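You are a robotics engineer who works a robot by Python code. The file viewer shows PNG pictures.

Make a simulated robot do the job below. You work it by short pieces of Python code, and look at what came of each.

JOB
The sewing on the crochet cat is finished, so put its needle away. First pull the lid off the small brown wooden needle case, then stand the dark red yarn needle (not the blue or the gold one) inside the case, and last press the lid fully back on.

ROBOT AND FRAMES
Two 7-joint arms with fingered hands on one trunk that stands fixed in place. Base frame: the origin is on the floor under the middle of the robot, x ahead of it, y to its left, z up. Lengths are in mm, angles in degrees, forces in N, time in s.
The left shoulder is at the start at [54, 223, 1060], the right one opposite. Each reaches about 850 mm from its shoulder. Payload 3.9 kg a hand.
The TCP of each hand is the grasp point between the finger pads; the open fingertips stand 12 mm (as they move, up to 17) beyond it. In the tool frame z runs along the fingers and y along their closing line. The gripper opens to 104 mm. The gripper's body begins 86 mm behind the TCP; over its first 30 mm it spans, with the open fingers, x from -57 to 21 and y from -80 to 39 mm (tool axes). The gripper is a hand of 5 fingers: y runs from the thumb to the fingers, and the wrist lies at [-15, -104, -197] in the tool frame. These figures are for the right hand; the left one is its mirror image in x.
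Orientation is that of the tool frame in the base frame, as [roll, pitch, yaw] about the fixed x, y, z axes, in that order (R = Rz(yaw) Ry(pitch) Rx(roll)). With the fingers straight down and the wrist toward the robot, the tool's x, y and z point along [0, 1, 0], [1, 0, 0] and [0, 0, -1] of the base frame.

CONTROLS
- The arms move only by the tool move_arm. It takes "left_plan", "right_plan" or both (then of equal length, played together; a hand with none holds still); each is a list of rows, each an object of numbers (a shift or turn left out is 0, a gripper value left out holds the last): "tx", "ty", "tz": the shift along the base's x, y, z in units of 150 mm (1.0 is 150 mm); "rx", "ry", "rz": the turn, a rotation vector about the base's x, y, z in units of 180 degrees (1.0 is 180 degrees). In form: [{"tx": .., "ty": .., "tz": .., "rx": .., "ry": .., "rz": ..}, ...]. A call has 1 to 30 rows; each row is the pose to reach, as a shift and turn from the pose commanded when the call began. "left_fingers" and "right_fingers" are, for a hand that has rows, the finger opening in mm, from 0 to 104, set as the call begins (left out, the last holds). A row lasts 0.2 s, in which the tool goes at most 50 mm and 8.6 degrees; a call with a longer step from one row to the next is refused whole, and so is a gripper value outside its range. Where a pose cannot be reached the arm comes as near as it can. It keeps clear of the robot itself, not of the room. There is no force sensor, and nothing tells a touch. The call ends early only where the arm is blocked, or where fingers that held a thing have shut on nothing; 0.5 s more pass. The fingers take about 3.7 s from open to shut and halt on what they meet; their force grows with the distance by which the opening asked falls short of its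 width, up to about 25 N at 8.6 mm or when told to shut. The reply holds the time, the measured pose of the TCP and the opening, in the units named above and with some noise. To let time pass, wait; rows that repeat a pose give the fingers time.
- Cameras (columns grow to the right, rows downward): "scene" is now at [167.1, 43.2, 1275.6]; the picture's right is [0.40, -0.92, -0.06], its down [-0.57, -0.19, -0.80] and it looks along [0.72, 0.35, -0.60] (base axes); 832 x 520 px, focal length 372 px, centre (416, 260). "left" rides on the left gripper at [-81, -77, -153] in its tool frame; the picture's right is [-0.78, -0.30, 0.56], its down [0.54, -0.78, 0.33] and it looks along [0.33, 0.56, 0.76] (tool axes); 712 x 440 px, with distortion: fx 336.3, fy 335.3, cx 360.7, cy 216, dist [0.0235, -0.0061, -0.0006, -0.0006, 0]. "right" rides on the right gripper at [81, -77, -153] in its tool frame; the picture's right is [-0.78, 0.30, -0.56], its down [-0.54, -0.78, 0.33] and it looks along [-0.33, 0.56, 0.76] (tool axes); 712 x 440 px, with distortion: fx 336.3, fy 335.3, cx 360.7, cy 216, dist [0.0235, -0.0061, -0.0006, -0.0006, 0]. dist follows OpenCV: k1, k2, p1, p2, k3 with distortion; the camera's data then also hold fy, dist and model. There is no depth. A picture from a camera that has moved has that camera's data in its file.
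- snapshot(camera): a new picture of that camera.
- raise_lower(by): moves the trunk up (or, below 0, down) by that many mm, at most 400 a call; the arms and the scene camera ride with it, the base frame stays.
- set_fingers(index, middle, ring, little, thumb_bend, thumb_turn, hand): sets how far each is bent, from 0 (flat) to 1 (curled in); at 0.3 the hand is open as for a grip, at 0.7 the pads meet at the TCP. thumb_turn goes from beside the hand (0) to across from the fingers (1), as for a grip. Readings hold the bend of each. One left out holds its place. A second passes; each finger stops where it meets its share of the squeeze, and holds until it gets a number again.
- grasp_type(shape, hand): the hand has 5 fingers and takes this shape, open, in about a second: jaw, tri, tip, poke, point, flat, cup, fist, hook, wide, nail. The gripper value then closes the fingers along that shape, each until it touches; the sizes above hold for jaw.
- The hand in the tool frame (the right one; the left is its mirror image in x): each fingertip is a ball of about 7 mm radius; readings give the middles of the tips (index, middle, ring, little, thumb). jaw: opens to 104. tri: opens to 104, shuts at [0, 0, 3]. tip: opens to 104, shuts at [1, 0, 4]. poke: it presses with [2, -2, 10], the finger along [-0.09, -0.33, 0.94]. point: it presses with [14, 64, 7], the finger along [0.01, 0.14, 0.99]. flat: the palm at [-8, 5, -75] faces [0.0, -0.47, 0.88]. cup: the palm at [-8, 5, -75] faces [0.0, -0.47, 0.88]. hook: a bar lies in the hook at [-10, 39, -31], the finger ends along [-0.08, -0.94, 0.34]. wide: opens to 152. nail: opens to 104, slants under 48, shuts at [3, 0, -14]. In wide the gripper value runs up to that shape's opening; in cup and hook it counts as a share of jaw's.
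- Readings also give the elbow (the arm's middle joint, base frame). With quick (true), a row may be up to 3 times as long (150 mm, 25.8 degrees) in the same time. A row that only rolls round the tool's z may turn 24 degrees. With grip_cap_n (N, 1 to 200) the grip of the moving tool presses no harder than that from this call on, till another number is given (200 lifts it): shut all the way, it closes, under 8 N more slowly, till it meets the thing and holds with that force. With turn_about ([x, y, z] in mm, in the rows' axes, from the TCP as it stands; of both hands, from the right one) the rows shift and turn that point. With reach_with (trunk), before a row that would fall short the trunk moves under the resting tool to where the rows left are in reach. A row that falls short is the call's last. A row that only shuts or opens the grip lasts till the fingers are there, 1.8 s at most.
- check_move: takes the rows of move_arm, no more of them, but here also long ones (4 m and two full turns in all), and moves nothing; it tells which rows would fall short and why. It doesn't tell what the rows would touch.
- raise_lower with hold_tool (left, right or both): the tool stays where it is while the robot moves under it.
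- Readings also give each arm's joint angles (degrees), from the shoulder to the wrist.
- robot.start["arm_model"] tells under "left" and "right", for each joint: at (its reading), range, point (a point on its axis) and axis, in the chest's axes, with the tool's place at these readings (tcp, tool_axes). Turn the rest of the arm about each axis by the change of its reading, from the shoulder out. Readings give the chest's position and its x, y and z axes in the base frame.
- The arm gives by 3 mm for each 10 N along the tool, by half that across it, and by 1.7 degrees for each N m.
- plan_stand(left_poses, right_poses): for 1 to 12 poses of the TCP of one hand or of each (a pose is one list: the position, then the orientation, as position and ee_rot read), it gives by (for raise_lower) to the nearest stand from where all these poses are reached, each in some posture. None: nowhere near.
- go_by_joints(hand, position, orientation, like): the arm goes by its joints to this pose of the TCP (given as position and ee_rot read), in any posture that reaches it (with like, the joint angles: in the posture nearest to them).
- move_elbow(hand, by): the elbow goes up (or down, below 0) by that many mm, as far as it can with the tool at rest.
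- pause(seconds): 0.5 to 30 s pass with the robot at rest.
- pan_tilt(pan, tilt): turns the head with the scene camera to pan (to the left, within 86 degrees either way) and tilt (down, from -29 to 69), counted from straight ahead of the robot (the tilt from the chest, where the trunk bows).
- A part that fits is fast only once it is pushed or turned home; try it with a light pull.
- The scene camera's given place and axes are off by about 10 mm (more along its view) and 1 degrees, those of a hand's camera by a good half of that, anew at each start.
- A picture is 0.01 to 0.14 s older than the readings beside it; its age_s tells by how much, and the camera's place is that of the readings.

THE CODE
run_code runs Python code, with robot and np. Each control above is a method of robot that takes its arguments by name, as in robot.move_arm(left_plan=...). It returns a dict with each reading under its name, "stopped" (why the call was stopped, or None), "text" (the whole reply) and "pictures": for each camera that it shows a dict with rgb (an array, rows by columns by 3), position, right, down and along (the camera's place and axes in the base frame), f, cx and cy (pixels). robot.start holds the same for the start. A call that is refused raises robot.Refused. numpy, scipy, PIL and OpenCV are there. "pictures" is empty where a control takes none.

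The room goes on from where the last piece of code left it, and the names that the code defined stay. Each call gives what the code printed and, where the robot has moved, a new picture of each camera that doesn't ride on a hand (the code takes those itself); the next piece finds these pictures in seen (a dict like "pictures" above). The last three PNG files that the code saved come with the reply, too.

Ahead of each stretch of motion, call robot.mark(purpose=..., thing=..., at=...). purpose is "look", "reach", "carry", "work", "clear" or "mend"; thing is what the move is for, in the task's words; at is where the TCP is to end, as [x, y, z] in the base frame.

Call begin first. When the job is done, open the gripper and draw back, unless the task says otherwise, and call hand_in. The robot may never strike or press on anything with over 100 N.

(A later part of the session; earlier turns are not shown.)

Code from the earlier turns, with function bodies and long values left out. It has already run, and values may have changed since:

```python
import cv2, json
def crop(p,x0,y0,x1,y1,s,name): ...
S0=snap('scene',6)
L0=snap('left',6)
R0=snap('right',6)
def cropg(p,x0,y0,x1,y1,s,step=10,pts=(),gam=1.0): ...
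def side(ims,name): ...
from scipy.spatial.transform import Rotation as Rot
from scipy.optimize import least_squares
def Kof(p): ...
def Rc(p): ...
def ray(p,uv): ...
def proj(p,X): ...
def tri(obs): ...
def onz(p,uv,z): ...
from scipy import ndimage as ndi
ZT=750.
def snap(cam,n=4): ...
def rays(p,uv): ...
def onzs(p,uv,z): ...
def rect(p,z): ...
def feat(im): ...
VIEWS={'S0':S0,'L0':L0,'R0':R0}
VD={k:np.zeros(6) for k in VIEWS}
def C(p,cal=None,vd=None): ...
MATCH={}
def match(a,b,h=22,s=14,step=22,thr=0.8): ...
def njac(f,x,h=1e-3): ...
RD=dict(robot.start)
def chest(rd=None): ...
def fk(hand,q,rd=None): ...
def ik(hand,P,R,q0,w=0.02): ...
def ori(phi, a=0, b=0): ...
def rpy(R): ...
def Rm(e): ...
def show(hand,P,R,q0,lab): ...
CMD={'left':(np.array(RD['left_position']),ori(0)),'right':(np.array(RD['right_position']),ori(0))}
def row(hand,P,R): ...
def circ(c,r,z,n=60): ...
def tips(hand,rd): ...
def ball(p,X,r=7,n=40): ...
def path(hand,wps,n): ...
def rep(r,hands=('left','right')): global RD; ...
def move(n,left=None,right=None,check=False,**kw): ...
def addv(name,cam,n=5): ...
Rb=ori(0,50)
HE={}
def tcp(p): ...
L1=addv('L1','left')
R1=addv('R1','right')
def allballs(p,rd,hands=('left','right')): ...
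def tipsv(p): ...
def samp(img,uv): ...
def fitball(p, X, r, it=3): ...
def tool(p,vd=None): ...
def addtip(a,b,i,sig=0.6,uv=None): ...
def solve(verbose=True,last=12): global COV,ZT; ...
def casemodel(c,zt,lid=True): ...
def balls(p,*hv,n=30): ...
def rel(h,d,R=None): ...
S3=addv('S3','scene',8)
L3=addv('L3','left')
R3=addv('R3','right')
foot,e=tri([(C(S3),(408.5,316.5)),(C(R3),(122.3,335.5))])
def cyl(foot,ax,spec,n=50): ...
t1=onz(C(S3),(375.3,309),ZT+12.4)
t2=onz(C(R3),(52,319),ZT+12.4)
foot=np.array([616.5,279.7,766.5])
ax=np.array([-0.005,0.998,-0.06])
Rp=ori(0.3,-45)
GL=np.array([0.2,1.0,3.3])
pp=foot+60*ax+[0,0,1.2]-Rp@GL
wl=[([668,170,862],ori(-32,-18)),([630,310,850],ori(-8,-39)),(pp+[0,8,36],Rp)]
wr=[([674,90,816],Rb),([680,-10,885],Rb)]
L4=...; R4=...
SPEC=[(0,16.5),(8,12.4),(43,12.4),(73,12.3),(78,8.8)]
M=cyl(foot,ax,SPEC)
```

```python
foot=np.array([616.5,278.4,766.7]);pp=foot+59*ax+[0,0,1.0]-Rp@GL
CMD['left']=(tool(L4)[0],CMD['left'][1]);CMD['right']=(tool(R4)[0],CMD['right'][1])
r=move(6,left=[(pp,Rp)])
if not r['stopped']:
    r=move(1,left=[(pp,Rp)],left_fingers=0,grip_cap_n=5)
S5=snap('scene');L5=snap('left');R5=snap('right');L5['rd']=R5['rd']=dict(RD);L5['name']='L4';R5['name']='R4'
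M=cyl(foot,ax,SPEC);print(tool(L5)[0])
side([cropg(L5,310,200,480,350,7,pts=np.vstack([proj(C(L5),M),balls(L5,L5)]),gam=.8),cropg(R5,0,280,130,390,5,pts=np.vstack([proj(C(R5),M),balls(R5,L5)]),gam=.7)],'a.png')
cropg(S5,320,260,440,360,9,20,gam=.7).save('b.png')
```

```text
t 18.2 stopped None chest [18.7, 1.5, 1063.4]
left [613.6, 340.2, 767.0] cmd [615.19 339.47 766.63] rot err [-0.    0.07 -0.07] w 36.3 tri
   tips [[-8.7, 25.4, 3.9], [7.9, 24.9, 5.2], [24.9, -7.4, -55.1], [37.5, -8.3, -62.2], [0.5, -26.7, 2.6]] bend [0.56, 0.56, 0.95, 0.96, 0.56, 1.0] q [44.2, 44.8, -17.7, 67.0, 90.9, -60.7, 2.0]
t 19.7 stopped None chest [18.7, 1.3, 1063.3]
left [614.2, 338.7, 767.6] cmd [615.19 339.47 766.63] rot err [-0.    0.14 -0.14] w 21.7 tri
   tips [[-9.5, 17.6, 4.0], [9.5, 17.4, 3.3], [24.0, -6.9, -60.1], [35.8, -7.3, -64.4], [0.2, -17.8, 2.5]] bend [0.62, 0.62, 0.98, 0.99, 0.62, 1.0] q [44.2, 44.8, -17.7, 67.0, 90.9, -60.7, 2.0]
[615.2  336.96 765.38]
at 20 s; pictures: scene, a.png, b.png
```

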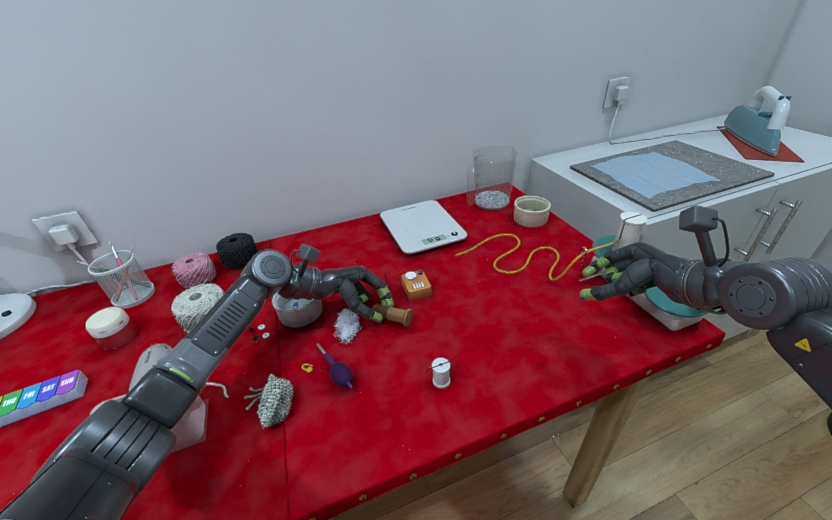

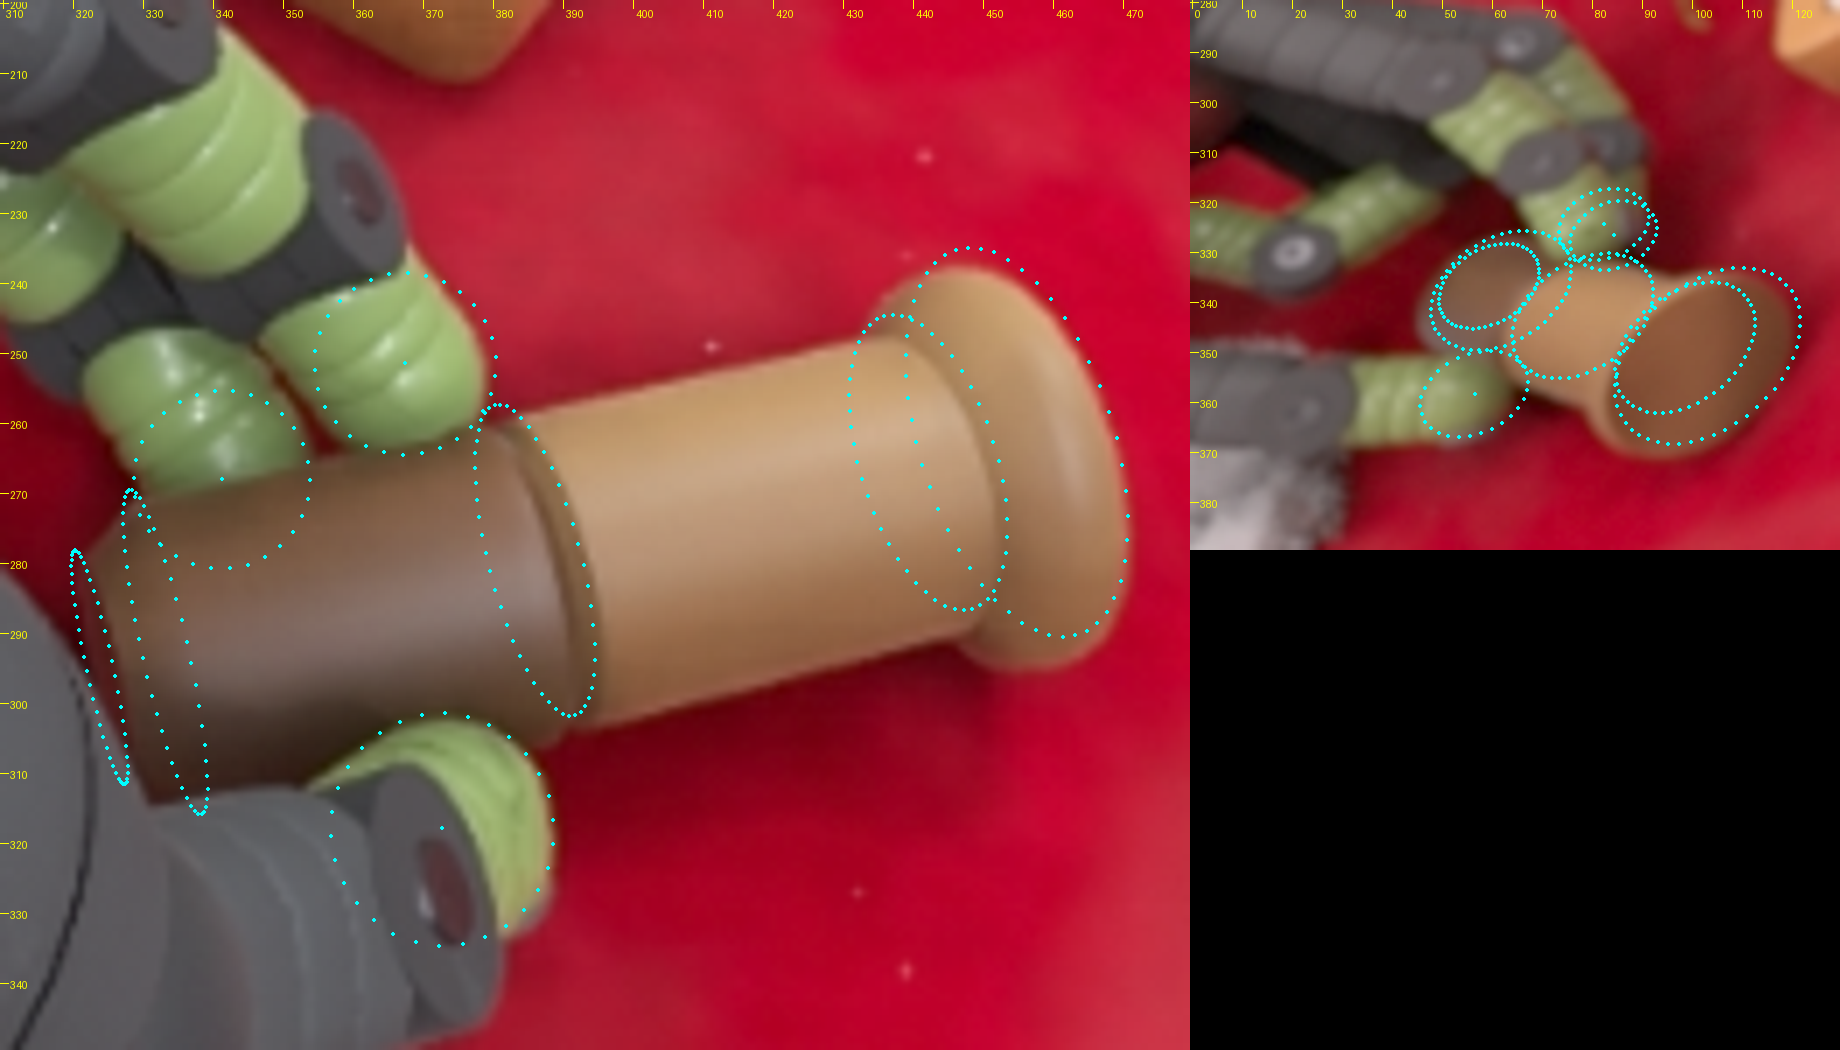

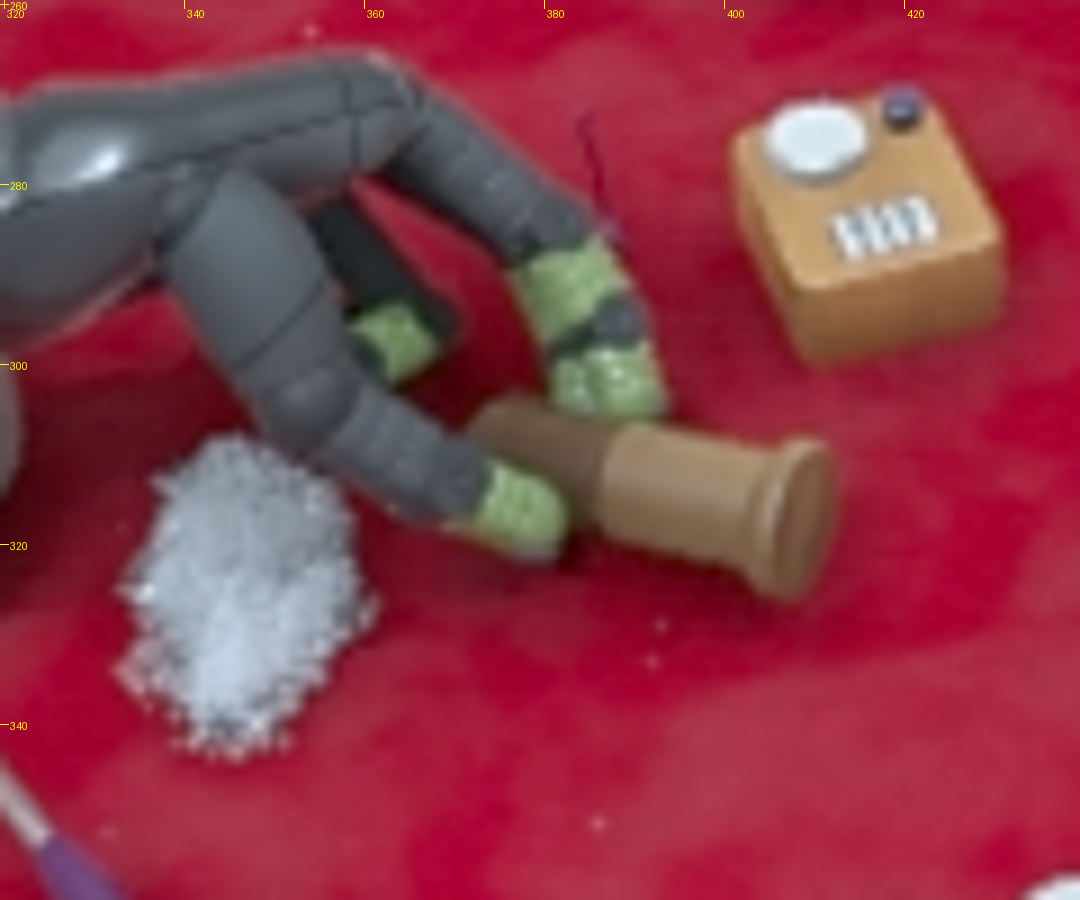

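```python
Rs=ori(-50,48.4)
ft=Rp.T@(np.array([614.7,278.6,766.7])-[615.3,338.3,766.2]);print(ft,Rs@ft)
ps=np.array([669,136,ZT])-Rs@ft
robot.mark(purpose='mend',thing='needle case',at=[float(v) for v in ps])
wl=[(pp+[0,-2,40],Rp),([630,280,868],ori(-15,-17)),([660,170,866],ori(-40,30)),(ps+[0,0,24],Rs)]
if move(24,left=wl,check=True):
    r=move(24,left=wl)
    S6=addv('S6','scene');L6=addv('L6','left');R6=addv('R6','right')
    crop(L6,0,0,712,440,2,'l.png');crop(R6,0,0,712,440,2,'r.png')
```

```text
[-42.57  -0.91  41.86] [  1.74   2.65 -59.62]
every row is in reach
left fingertips at the last pose, as now bent (base frame): [[675.0, 117.0, 824.0], [685.0, 124.0, 838.0], [640.0, 119.0, 893.0], [642.0, 122.0, 904.0], [657.0, 147.0, 831.0]]
t 25.2 stopped None chest [18.6, 0.1, 1065.0]
left [666.3, 130.8, 834.4] cmd [667.26 133.35 833.5 ] rot err [ 0.17  0.01 -0.05] w 20.2 tri
   tips [[-9.5, 17.6, 4.0], [9.1, 17.4, 3.4], [24.4, -6.5, -61.9], [36.0, -7.1, -68.0], [0.2, -17.8, 2.5]] bend [0.62, 0.63, 1.0, 1.0, 0.62, 1.0] q [70.5, 29.1, -65.0, 95.3, 18.3, -66.8, -3.5]
at 25 s; pictures: scene, l.png, r.png
```

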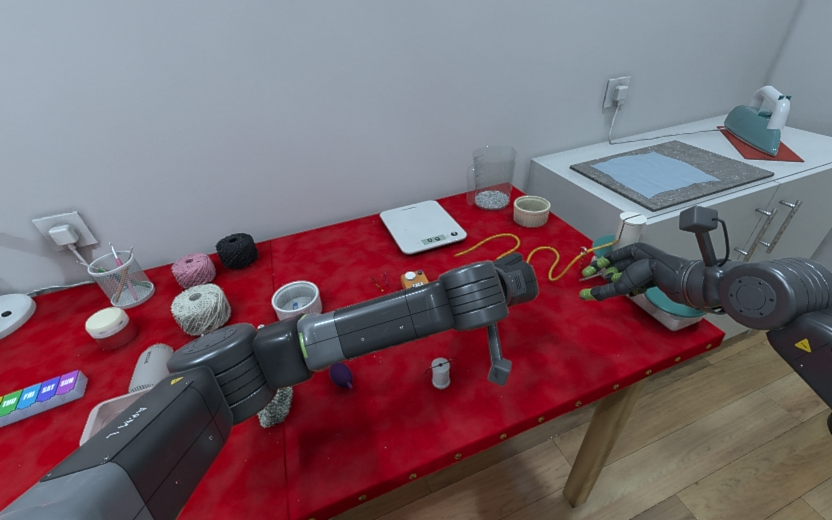

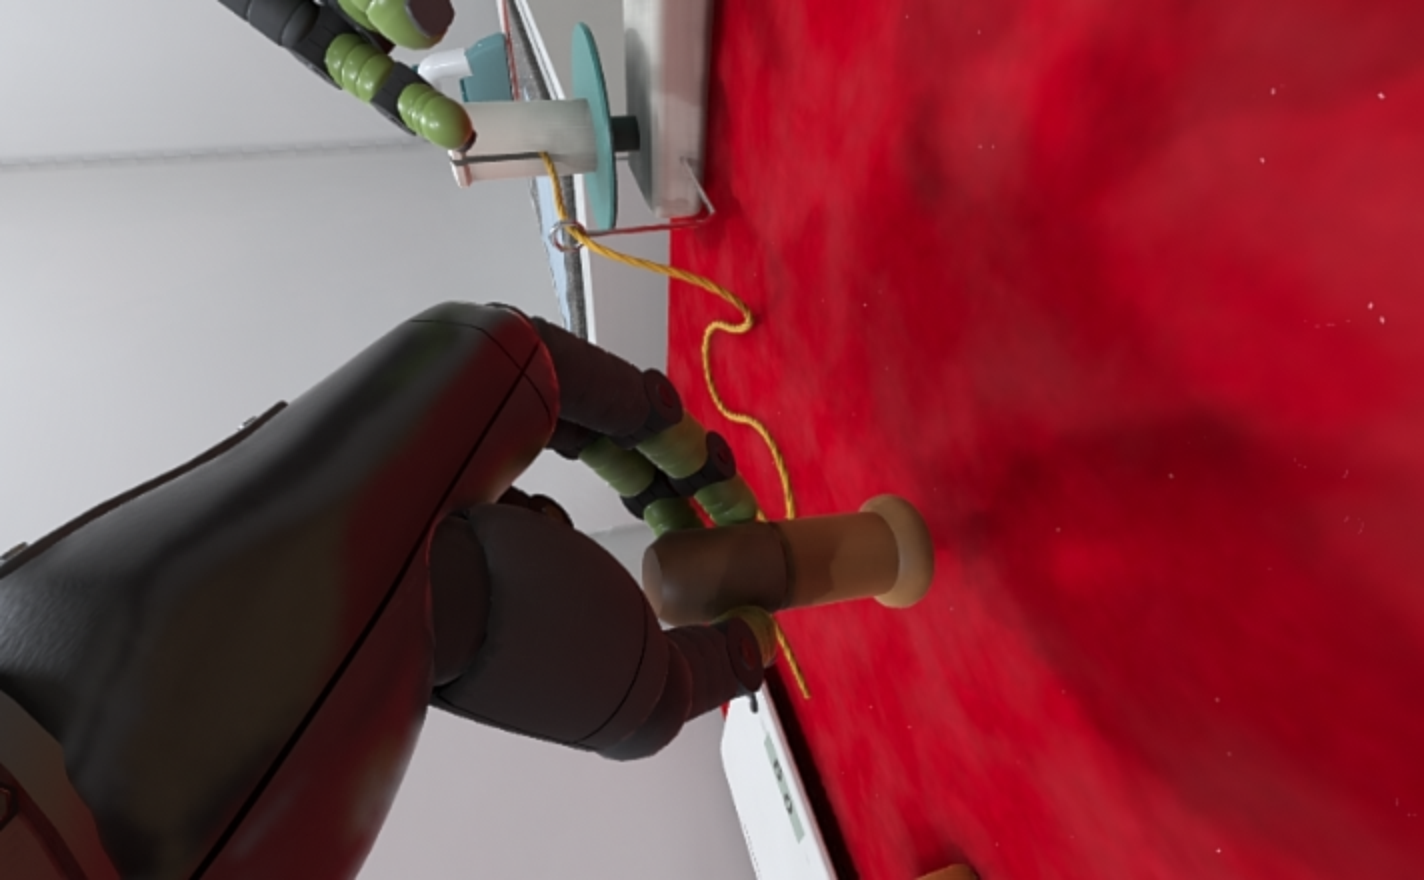

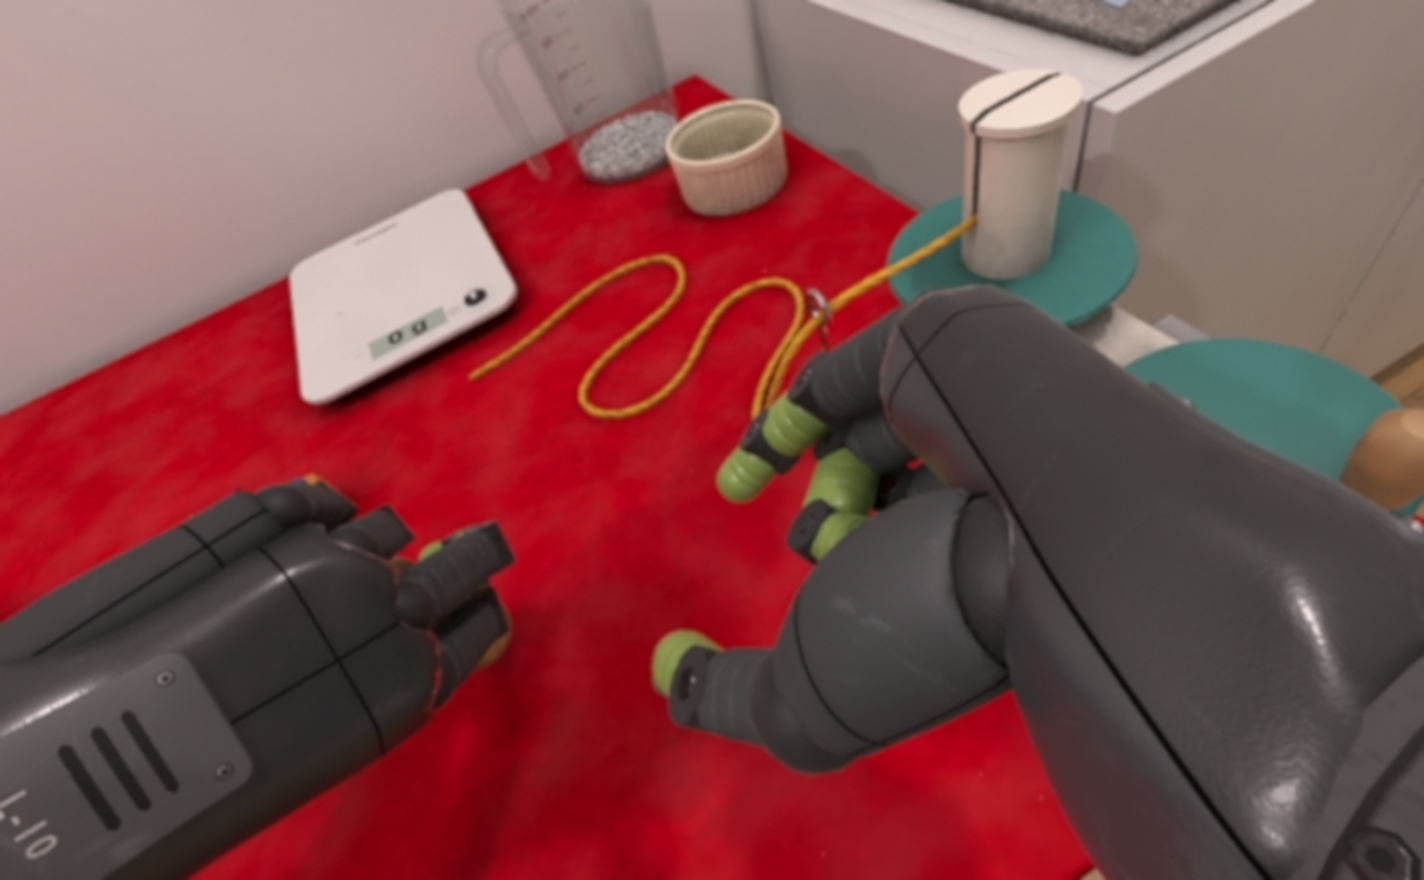

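```python
def locate(n,refs=('L0','S0','R0'),h=16,step=16):
    # place one new view against the older ones; the camera offsets stay
    for a in refs: match(a,n,h=h,step=step if n[0]!='S' else 40,s=8)
    ms=[(onzs(C(VIEWS[a]),MATCH[(a,n)][0],ZT),MATCH.pop((a,n))[1]) for a in refs if (a,n) in MATCH]
    if not ms: return
    X=np.vstack([m[0] for m in ms]);U=np.vstack([m[1] for m in ms])
    def f(x):
        e=(onzs(C(VIEWS[n],None,{n:x}),U,ZT)-X)[:,:2].ravel()/.6
        return np.r_[np.sign(e)*np.sqrt(np.log1p(e*e)),x/np.repeat((1.0,.08),3)]
    s=least_squares(f,np.zeros(6),jac=lambda x:njac(f,x));VD[n]=s.x
    print(n,s.x,'res',np.median(np.abs(s.fun))*.6, (tool(VIEWS[n])[0],tool(VIEWS[n])[0]-CMD[VIEWS[n]['cam']][0]) if n[0]!='S' else '')
def sdist(o,d,base,ax,prof):
    # least distance of each ray from a turned solid (discs at heights h with radii r)
    hs=np.concatenate([np.linspace(a[0],b[0],max(2,int(abs(b[0]-a[0])/.5)+1)) for a,b in zip(prof[:-1],prof[1:])]);rs=np.interp(hs,*np.array(prof).T)
    t0=((base+ax*np.mean(hs)-o)@d.T)[:,None]+np.arange(-55,55,.25)[None];X=o+d[:,None]*t0[...,None]-base
    h=X@ax;r=np.linalg.norm(X-h[...,None]*ax,axis=2);rr=np.interp(h,hs,rs);sl=np.interp(h,hs,np.r_[np.diff(rs)/np.maximum(np.diff(hs),1e-3),0])
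    a=(r-rr)/np.sqrt(1+sl*sl);b=np.maximum(hs[0]-h,h-hs[-1])
    return np.where((a>0)&(b>0),np.hypot(a,b),np.maximum(a,b)).min(1)
def outline(q,base,ax,prof,sc=4):
    P=[proj(q,cyl(base,ax,[s],90)) for s in prof];lo=np.floor(np.vstack(P).min(0))-8;hi=np.vstack(P).max(0)+8
    m=np.zeros((int((hi[1]-lo[1])*sc),int((hi[0]-lo[0])*sc)),np.uint8)
    for a,b in zip(P[:-1],P[1:]): cv2.fillConvexPoly(m,cv2.convexHull(np.round((np.vstack([a,b])-lo)*sc).astype(np.int32)),1)
    c=max(cv2.findContours(m,cv2.RETR_EXTERNAL,cv2.CHAIN_APPROX_NONE)[0],key=len)[:,0].astype(float)[::6]
    g=ndi.gaussian_filter(m.astype(float),4);gy,gx=np.gradient(g);n=-np.c_[samp(gx,c),samp(gy,c)];n/=np.linalg.norm(n,axis=1)[:,None]
    return c/sc+lo,n
def edges(p,base,ax,prof,w=6):
    c,n=outline(C(p),base,ax,prof);f=p.get('flt',p['rgb'].astype(float));s=np.arange(-w,w+.01,.2);uv=c[:,None]+s[None,:,None]*n[:,None]
    R_,G_=samp(f[...,0],uv),samp(f[...,1],uv);q=G_/(R_+3);ok=(q[:,0]>.4)&(q[:,0]<.9)&(q[:,-1]<.27)&(q.max(1)<.92)&(R_[:,-1]>45)
    v=G_-R_;k=np.argmin(np.gradient(ndi.gaussian_filter1d(v,4,axis=1),axis=1),1);ok&=(k>2)&(k<len(s)-3)&(v[:,0]-v[:,-1]>15)
    return uv[np.arange(len(c)),k][ok]
def fitsolid(views,base,ax,prof,it=4,prior=(5,10),fixz=False):
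    base=np.array(base,float);ax=np.array(ax,float);ax/=np.linalg.norm(ax);b0,a0=base.copy(),ax.copy()
    u=np.cross(a0,[1,.01,.02]);u/=np.linalg.norm(u);v=np.cross(a0,u);x=np.zeros(5)
    def un(x):
        a=a0+np.radians(x[3])*u+np.radians(x[4])*v;return b0+x[:3]*[1,1,0 if fixz else 1],a/np.linalg.norm(a)
    for i in range(it):
        E=[edges(p,*un(x),prof,7 if i<2 else 4.5) for p in views];RS=[rays(C(p),e) for p,e in zip(views,E) if len(e)]
        def f(x):
            e=np.concatenate([sdist(o,d,*un(x),prof) for o,d in RS])/.3
            return np.r_[np.sign(e)*np.sqrt(2*(np.sqrt(1+e*e)-1)),x[:3]/prior[0],x[3:]/prior[1]]
        s=least_squares(f,x,jac=lambda x:njac(f,x,.05),max_nfev=8);x=s.x
    b,a=un(x);print('fit',b,'axis deg',np.degrees(a),'n',[len(e) for e in E],'res',round(float(np.median(np.abs(s.fun[:-5]))*.3),2),round(float(np.median(s.fun[:-5])*.3),2),'sd',np.sqrt(np.diag(np.linalg.inv(s.jac.T@s.jac))))
    return b,a,E
PROF=[(0,16.2),(1,17),(3,17),(5.5,15.6),(7.5,12.5),(73,12.4),(77.8,9.1)]
b,a,E=fitsolid([L1,R1,L0,R0],[671.5,134.3,ZT],[0,0,1],PROF)
b4,a4,E4=fitsolid([L4,R4,R3],foot,ax,PROF)
b4_,a4_,_=fitsolid([L4],foot,ax,PROF)
locate('L6');locate('R6')
P,R=tool(L6);b6,a6,E=fitsolid([L6,R6],P+R@ft,[0,0,1],PROF)
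side([cropg(L4,320,245,480,335,6,pts=outline(C(L4),b4,a4,PROF)[0]),cropg(L6,310,230,480,330,6,pts=outline(C(L6),b6,a6,PROF)[0],gam=.6)],'a.png')
side([cropg(L6,310,230,480,330,7,pts=np.vstack([proj(C(L6),cyl(b6,a6,[(7.5,12.5),(42.5,12.4),(77.8,9.1)])),E[0]]),gam=.6),cropg(R6,190,280,280,360,7,pts=outline(C(R6),b6,a6,PROF)[0],gam=.6)],'b.png')
```

```text
fit [671.6  134.44 749.63] axis deg [ 0.    0.08 57.3 ] n [94, 120, 84, 110] res 0.11 0.08 sd [0.04 0.04 0.07 0.05 0.05]
fit [616.39 278.19 766.35] axis deg [-1.16 57.22 -2.62] n [169, 117, 181] res 0.21 0.18 sd [0.04 0.05 0.06 0.08 0.05]
fit [616.38 278.92 766.78] axis deg [-2.23 57.25 -0.4 ] n [168] res 0.1 0.03 sd [0.08 0.09 0.16 0.19 0.1 ]
L0 L6 142 shift [0.   0.88] [0.46 0.42]
S0 L6 180 shift [-0.08  0.97] [0.64 0.64]
R0 L6 122 shift [-0.46  1.  ] [0.66 0.54]
L6 [ 0.16  0.48 -0.67  0.23 -0.11 -0.14] res 0.14839169560588503 (array([665.3 , 131.45, 833.39]), array([-1.96, -1.9 , -0.11]))
L0 R6 102 shift [-1.52  0.58] [0.37 0.31]
S0 R6 233 shift [-1.85  0.42] [0.49 0.41]
R0 R6 74 shift [-1.31  0.62] [0.35 0.31]
R6 [ 0.71 -0.7   0.47  0.03  0.04  0.08] res 0.15914218839511665 (array([679.93,  -9.45, 885.18]), array([ 0.24, -0.81, -0.21]))
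fit [674.38 140.23 775.82] axis deg [-7.68 -8.41 56.15] n [129, 39] res 0.12 -0.02 sd [0.12 0.07 0.09 0.13 0.13]
at 25 s; pictures: a.png, b.png
```

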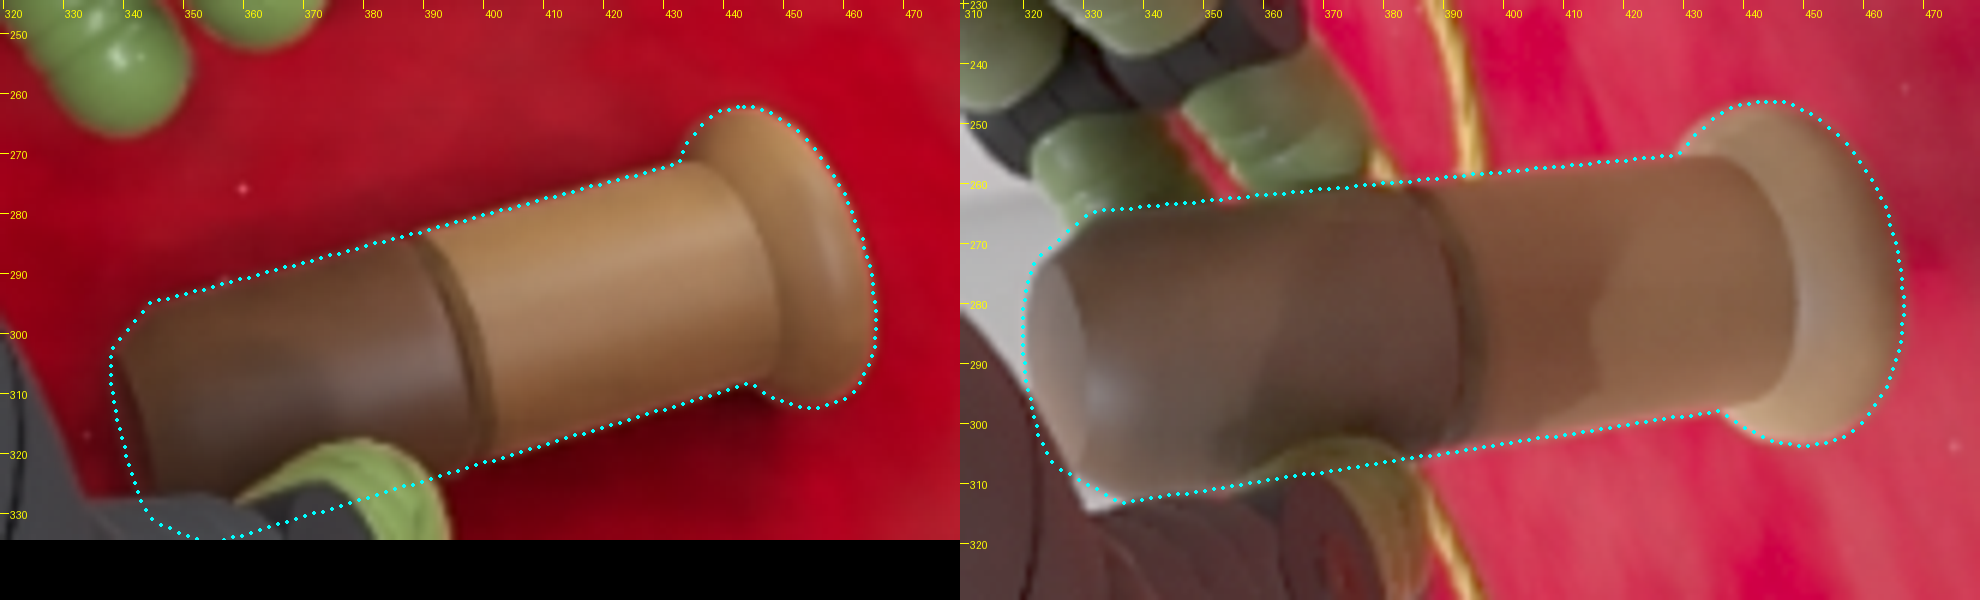

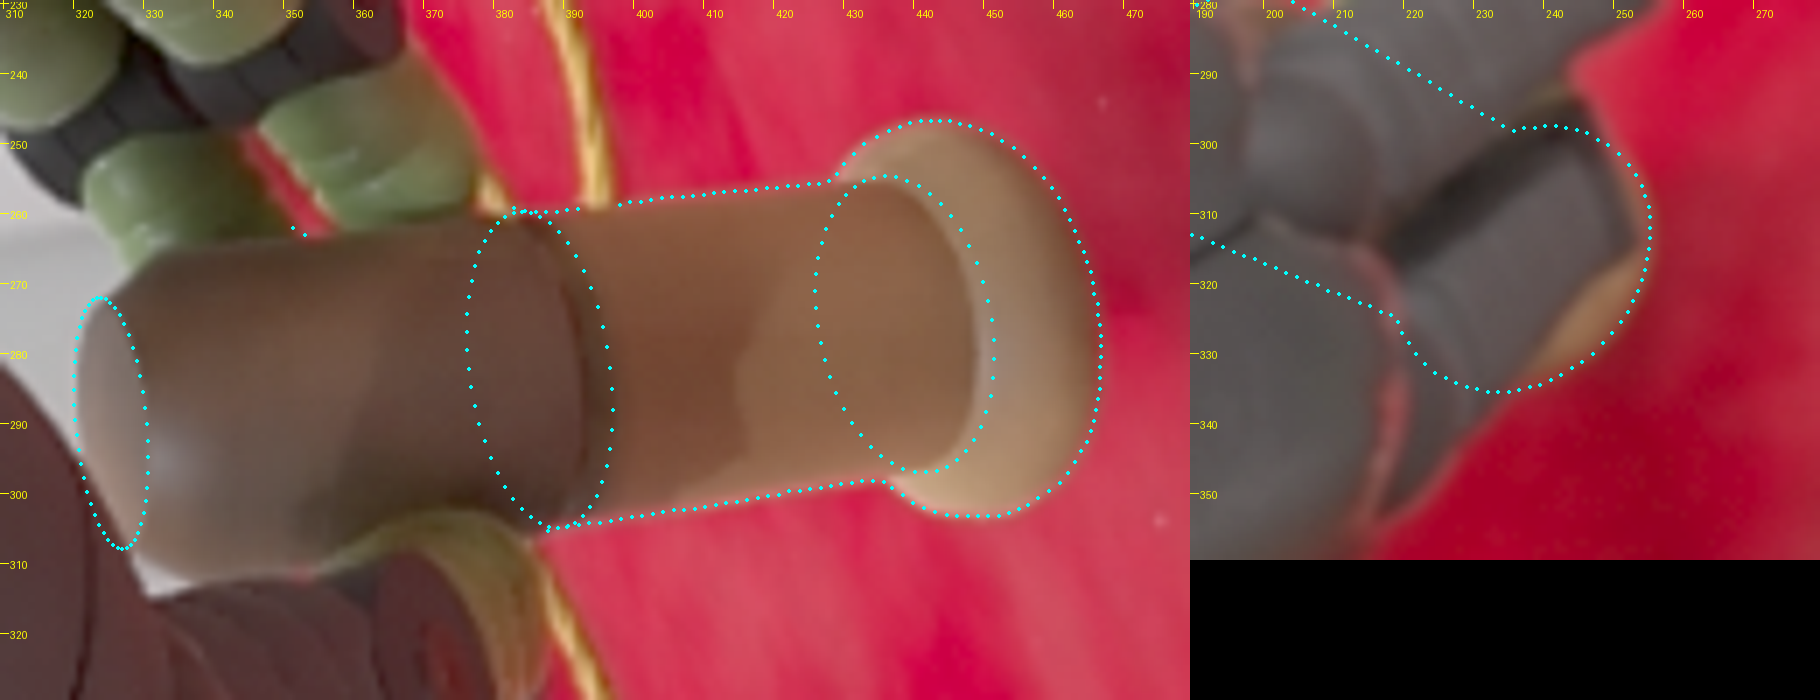

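```python
P,R=tool(L6);CMD['left']=(P,CMD['left'][1])
def upright(a,extra=0):
    w=np.cross(a,[0,0,1]);s=np.linalg.norm(w);return Rot.from_rotvec(w/s*(np.arcsin(s)+np.radians(extra))).as_matrix()
Q=upright(a6,0.8);R7_=Q@CMD['left'][1];p7=np.array([671,135,ZT-0.3])-Q@(b6-P);print(p7,p7+R7_@HE['left'][0])
if move(6,left=[(p7,R7_)],check=True):
    r=move(6,left=[(p7,R7_)])
    L7=addv('L7','left');R7=addv('R7','right');locate('L7');locate('R7')
    b7,a7,E=fitsolid([L7,R7],[671,135,ZT],[0,0,1],PROF)
    side([cropg(L7,310,230,500,330,7,pts=outline(C(L7),b7,a7,PROF)[0],gam=.6),cropg(R7,210,280,300,360,7,pts=outline(C(R7),b7,a7,PROF)[0],gam=.6)],'b.png')
    print(tool(L6)[1].T@a6,tool(L7)[1].T@a7)
```

```text
[670.37 135.47 808.52] [500.3   94.87 881.86]
every row is in reach
left fingertips at the last pose, as now bent (base frame): [[679.0, 120.0, 800.0], [690.0, 129.0, 812.0], [654.0, 132.0, 873.0], [657.0, 136.0, 884.0], [662.0, 151.0, 806.0]]
t 26.8 stopped None chest [18.5, 0.2, 1065.2]
left [670.8, 135.0, 810.5] cmd [670.37 135.47 808.52] rot err [-0.02  0.01 -0.05] w 20.1 tri
   tips [[-9.5, 17.6, 4.0], [9.1, 17.4, 3.4], [24.4, -6.5, -61.9], [36.0, -7.1, -68.0], [0.2, -17.8, 2.5]] bend [0.62, 0.63, 1.0, 1.0, 0.63, 1.0] q [70.6, 30.0, -62.6, 89.1, 31.4, -61.0, -5.2]
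L0 L7 118 shift [-2.17  0.55] [0.94 0.64]
S0 L7 159 shift [-2.64  0.73] [1.2  1.07]
R0 L7 112 shift [-2.89  1.2 ] [1.15 0.78]
L7 [-0.92  0.36 -0.26  0.19 -0.11 -0.11] res 0.16367831543940878 (array([671.31, 135.25, 809.69]), array([ 0.94, -0.21,  1.17]))
L0 R7 97 shift [-1.57  0.43] [0.4  0.31]
S0 R7 225 shift [-1.96  0.24] [0.45 0.36]
R0 R7 72 shift [-1.46  0.43] [0.34 0.27]
R7 [ 0.61 -0.81  0.49  0.03  0.04  0.08] res 0.1600658869140888 (array([680.07,  -9.47, 885.03]), array([ 0.38, -0.83, -0.36]))
fit [672.42 134.9  749.97] axis deg [ 0.62  0.76 57.29] n [152, 53] res 0.13 0.06 sd [0.08 0.06 0.08 0.11 0.16]
[ 0.6   0.03 -0.8 ] [ 0.6   0.03 -0.8 ]
at 27 s; pictures: scene, b.png
```

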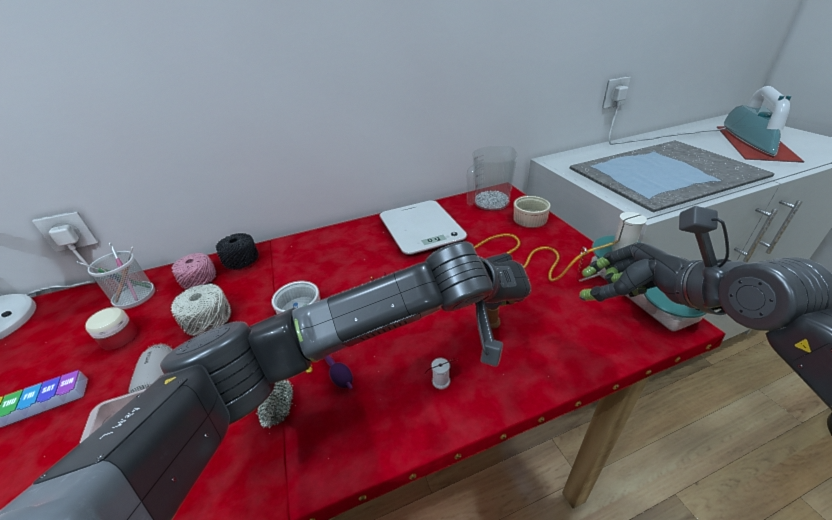

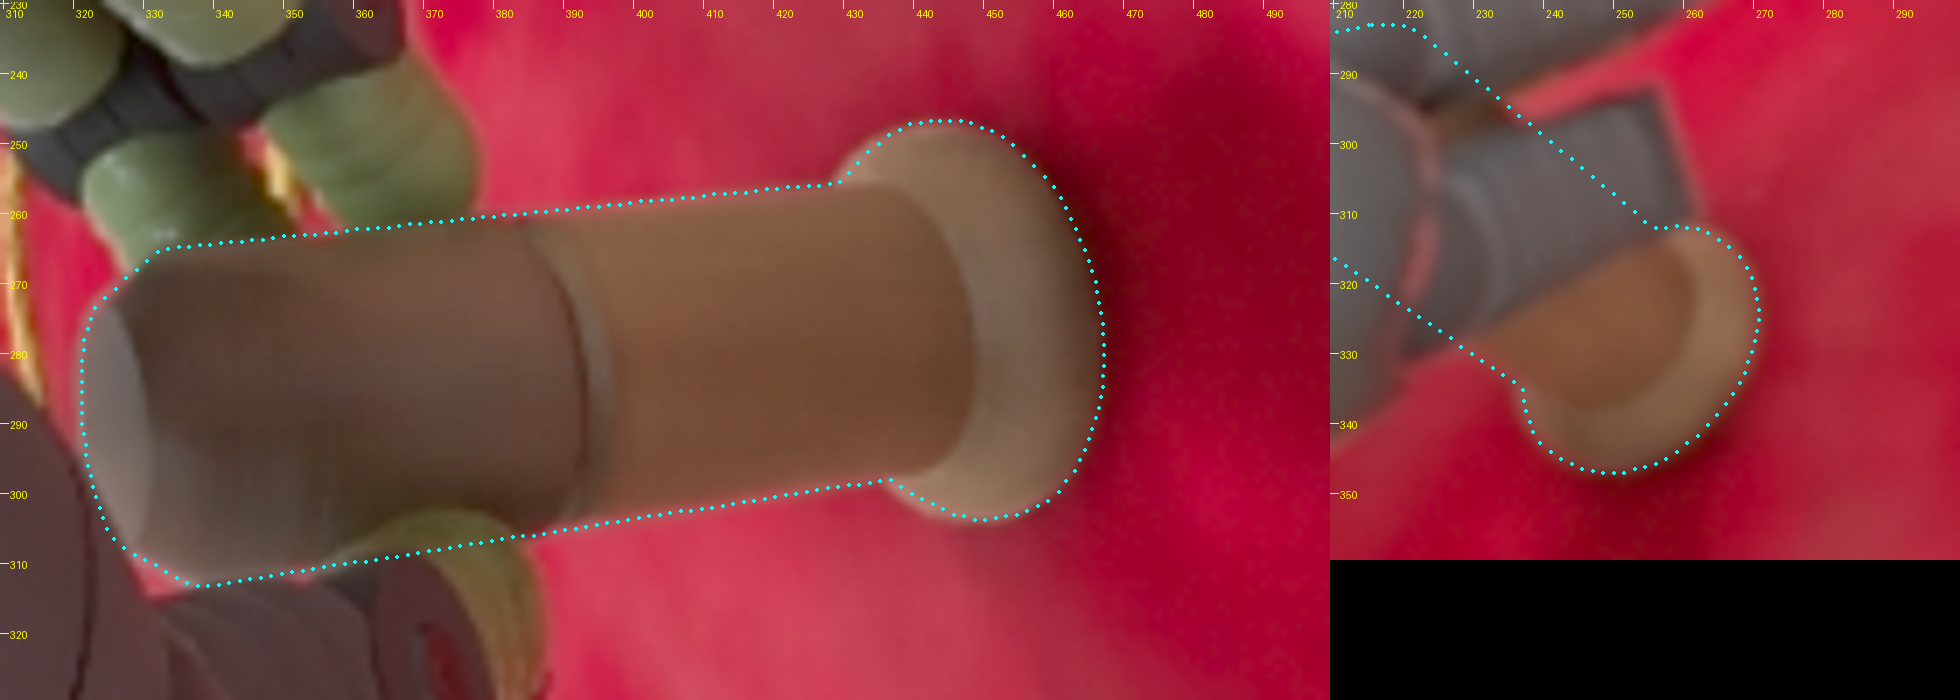

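```python
CMD['left']=(tool(L7)[0],CMD['left'][1]);CMD['right']=(tool(R7)[0],CMD['right'][1])
def play(left=None,right=None,check=True,**kw):
    ps={h:w for h,w in (('left',left),('right',right)) if w};n=max(len(p) for p in ps.values())
    ps={h:p+[p[-1]]*(n-len(p)) for h,p in ps.items()}
    a={h+'_plan':[row(h,*x) for x in p] for h,p in ps.items()}
    if check:
        t=robot.check_move(**a)['text']
        if 'every row is in reach' not in t: raise RuntimeError(t)
    r=robot.move_arm(**a,**kw)
    for h,p in ps.items():CMD[h]=p[-1]
    rep(r,tuple(ps))
    if r['stopped']: raise RuntimeError(r['text'])
    return r
def hold(h,n=1): return [CMD[h]]*n
CC=np.array([672.4,134.9]);Rl=ori(-40,-6)
GL=np.array([0.2,0.8,3.3]);GR=np.array([-0.2,0.5,3.3])
pl=np.r_[CC,812.5]-Rl@GL;pb=np.r_[CC,775]-Rb@GR
robot.mark(purpose='mend',thing='needle case',at=[float(v) for v in CMD['left'][0]])
r=play(left=hold('left'),left_fingers=38)
robot.mark(purpose='reach',thing='needle case and its lid',at=[float(v) for v in pl])
r=robot.grasp_type(shape='tri',hand='right')
r=play(left=path('left',[(pl,Rl)],10),right=hold('right',4)+path('right',[(pb-45*Rb[:,2],Rb)],9),right_fingers=38)
S8=addv('S8','scene');L8=addv('L8','left');R8=addv('R8','right');locate('L8');locate('R8')
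b8,a8,E=fitsolid([L8,R8],b7,[0,0,1],PROF)
print('left centre',tool(L8)[0]+tool(L8)[1]@GL)
side([cropg(L8,310,170,490,355,5,pts=np.vstack([outline(C(L8),b8,a8,PROF)[0],balls(L8,L8,R8)])),cropg(R8,225,180,415,365,5,pts=np.vstack([outline(C(R8),b8,a8,PROF)[0],balls(R8,L8,R8)]))],'a.png')
```

```text
t 28.2 stopped None chest [18.5, 0.2, 1065.2]
left [670.4, 135.4, 810.3] cmd [671.31 135.25 809.69] rot err [-0.02  0.01 -0.05] w 35.9 tri
   tips [[-8.0, 25.9, 3.7], [9.4, 25.6, 3.8], [24.2, -6.6, -56.6], [36.2, -8.8, -62.9], [-0.1, -26.3, 2.5]] bend [0.55, 0.56, 0.96, 0.97, 0.57, 1.0] q [70.5, 30.1, -62.6, 89.3, 31.4, -61.0, -5.2]
t 33.1 stopped None chest [16.5, 0.7, 1065.1]
left [671.9, 136.7, 814.6] cmd [671.88 135.53 815.8 ] rot err [-0.2  -0.09 -0.08] w 35.9 tri
   tips [[-8.6, 23.5, 4.1], [9.4, 25.6, 3.8], [24.2, -6.6, -56.6], [36.2, -8.8, -62.9], [-0.1, -26.3, 2.5]] bend [0.57, 0.56, 0.95, 0.96, 0.56, 1.0] q [75.0, 24.3, -48.7, 62.4, 69.8, -69.5, -13.4]
right [671.1, 97.2, 806.7] cmd [671.9   98.03 806.2 ] rot err [ 0.2 -0.  -0.1] w 39.0 tri
   tips [[9.4, 26.9, 4.1], [-8.7, 25.5, 3.9], [-25.4, -7.5, -55.1], [-37.2, -7.5, -60.4], [0.0, -26.5, 2.8]] bend [0.55, 0.56, 0.95, 0.96, 0.55, 1.0] q [67.3, 10.1, -58.2, 66.2, -127.5, 38.3, -118.2]
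L0 L8 54 shift [0.01 0.2 ] [0.41 0.42]
S0 L8 55 shift [0.08 0.18] [0.47 0.64]
R0 L8 37 shift [-0.   0.4] [0.77 0.29]
L8 [-0.44 -0.21 -1.37 -0.01 -0.05 -0.03] res 0.14749831425044502 (array([672.43, 137.32, 815.62]), array([ 0.54,  1.8 , -0.18]))
L0 R8 74 shift [0.32 0.51] [0.26 0.46]
S0 R8 123 shift [0.31 0.72] [0.43 0.48]
R0 R8 14 shift [0.44 0.88] [0.23 0.32]
R8 [ 0.25  0.24 -0.61 -0.03  0.05  0.03] res 0.178563155013211 (array([670.16,  98.31, 807.26]), array([-1.74,  0.28,  1.06]))
fit [673.65 135.79 749.72] axis deg [-0.05  0.06 57.3 ] n [123, 124] res 0.11 0.03 sd [0.06 0.05 0.1  0.06 0.07]
left centre [672.95 136.68 812.32]
at 33 s; pictures: scene, a.png
```

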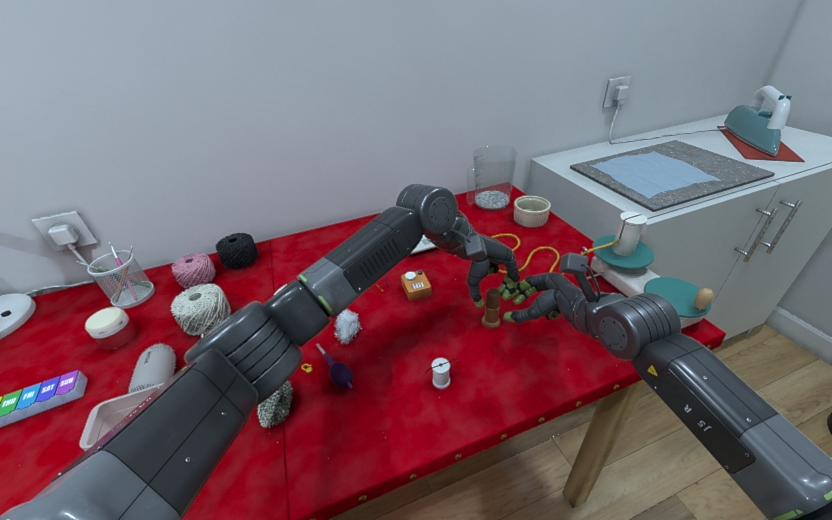

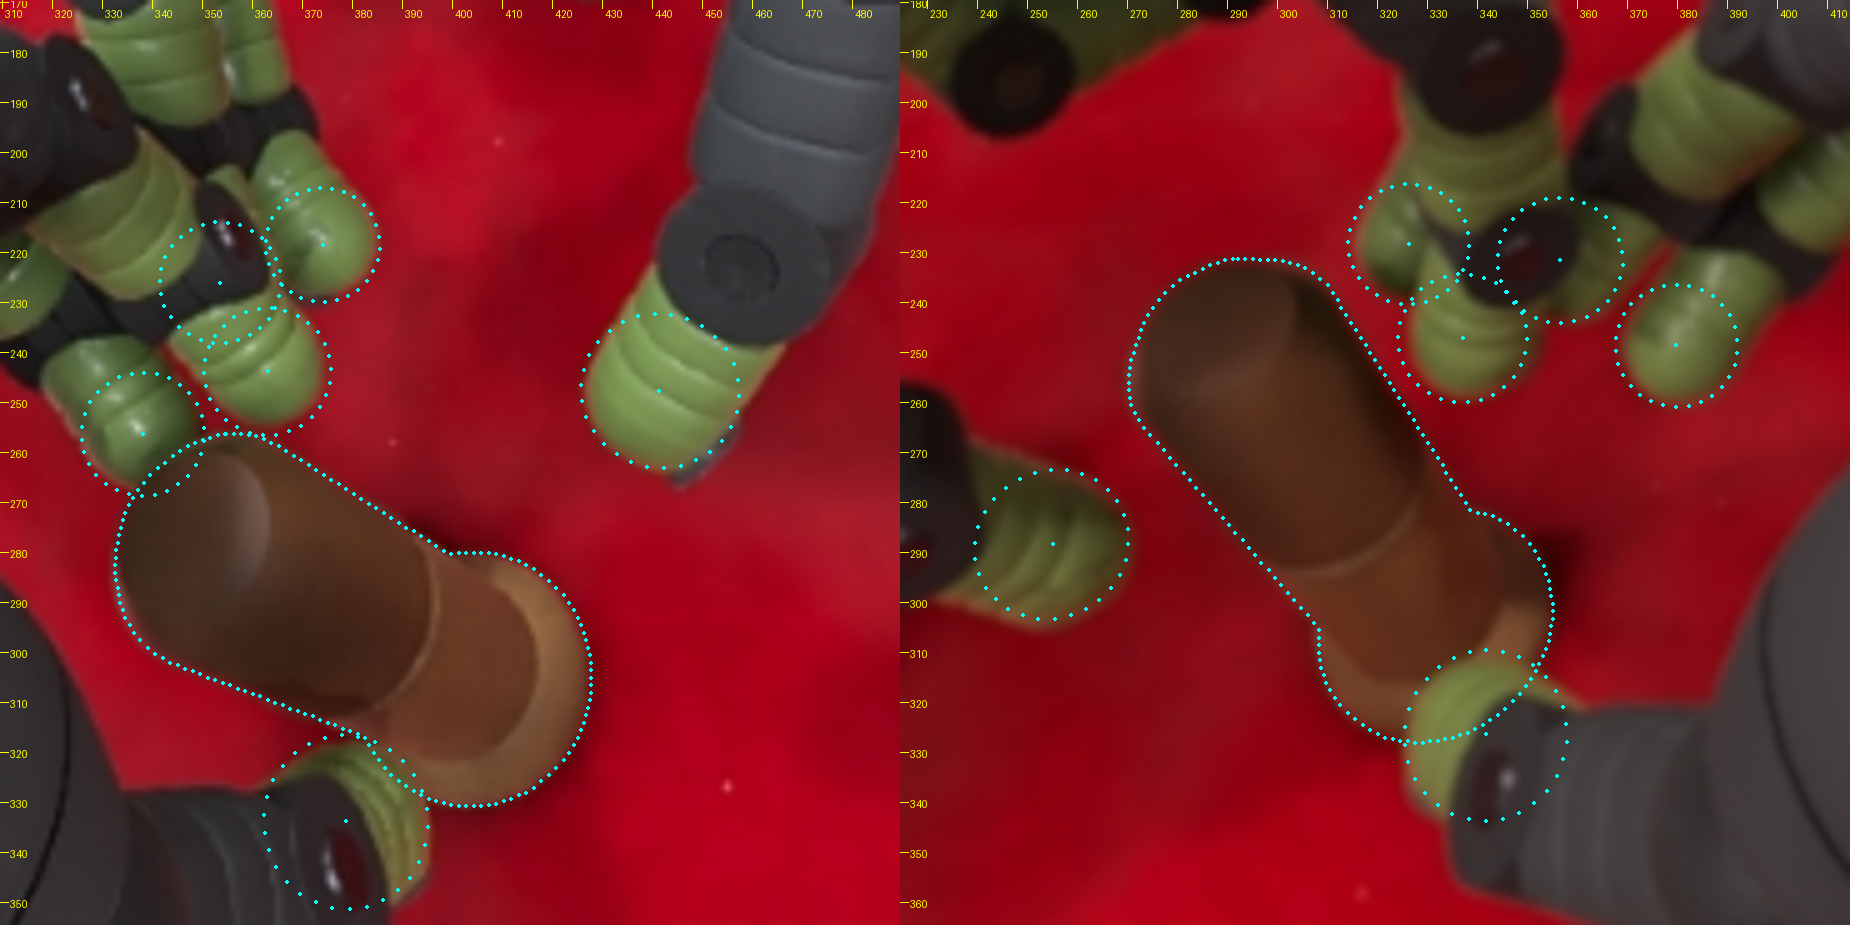

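```python
CMD['left']=(tool(L8)[0],CMD['left'][1]);CMD['right']=(0.5*(tool(R8)[0]+CMD['right'][0]),CMD['right'][1])
CC=b8[:2];pl=np.r_[CC,812.3]-Rl@GL;pb=np.r_[CC+[0,0.8],774.5]-Rb@GR
r=play(left=path('left',[(pl,Rl)],2),right=path('right',[(pb+[0,-28,11],Rb),(pb,Rb)],7),left_fingers=0,grip_cap_n=7)
L9=addv('L9','left');R9=addv('R9','right');locate('L9');locate('R9')
b9,a9,E=fitsolid([L9,R9],b8,[0,0,1],PROF,prior=(1,1))
print('left centre',tool(L9)[0]+tool(L9)[1]@GL,'right centre',tool(R9)[0]+tool(R9)[1]@GR)
side([cropg(L9,310,215,450,355,6,pts=np.vstack([outline(C(L9),b9,a9,PROF)[0],balls(L9,L9,R9)])),cropg(R9,265,195,415,355,6,pts=np.vstack([outline(C(R9),b9,a9,PROF)[0],balls(R9,L9,R9)]))],'a.png')
```

```text
t 35.1 stopped None chest [16.5, 0.9, 1065.1]
left [673.5, 136.4, 814.1] cmd [673.13 136.41 815.6 ] rot err [-0.2  -0.09 -0.08] w 18.0 tri
   tips [[-7.7, 14.6, 3.8], [9.2, 16.7, 4.4], [24.0, -7.3, -62.0], [36.0, -8.0, -67.0], [0.2, -18.4, 3.2]] bend [0.64, 0.63, 1.0, 1.0, 0.63, 1.0] q [75.0, 24.1, -48.8, 62.3, 69.7, -69.5, -13.2]
right [674.2, 133.2, 775.7] cmd [673.15 134.19 776.77] rot err [ 0.2  0.  -0. ] w 38.5 tri
   tips [[9.4, 26.2, 4.2], [-8.7, 25.5, 3.9], [-25.4, -7.5, -55.1], [-37.2, -7.5, -60.4], [0.0, -26.5, 2.8]] bend [0.55, 0.56, 0.95, 0.96, 0.55, 1.0] q [66.9, 3.8, -60.0, 57.4, -128.7, 33.4, -119.6]
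L0 L9 39 shift [-0.09  1.07] [0.61 0.81]
S0 L9 66 shift [-0.58  1.9 ] [1.28 1.29]
R0 L9 50 shift [-2.11  2.49] [1.51 0.83]
L9 [-0.83 -1.24 -2.12  0.05 -0.02 -0.01] res 0.15099671564413975 (array([672.67, 135.43, 814.77]), array([-0.46, -0.98, -0.83]))
L0 R9 68 shift [-0.86 -1.48] [0.52 0.83]
S0 R9 130 shift [-1.28 -1.96] [0.64 1.36]
R0 R9 16 shift [-1.82  0.82] [0.46 0.4 ]
R9 [ 0.19 -1.14 -0.82 -0.    0.    0.06] res 0.18830174841886077 (array([673.23, 133.71, 776.77]), array([ 0.08, -0.48, -0.  ]))
fit [673.41 137.29 750.64] axis deg [ 0.8  -1.06 57.28] n [77, 71] res 0.12 0.04 sd [0.1  0.06 0.14 0.08 0.11]
left centre [673.19 134.79 811.47] right centre [673.73 136.11 774.5 ]
at 35 s; pictures: scene, a.png
```

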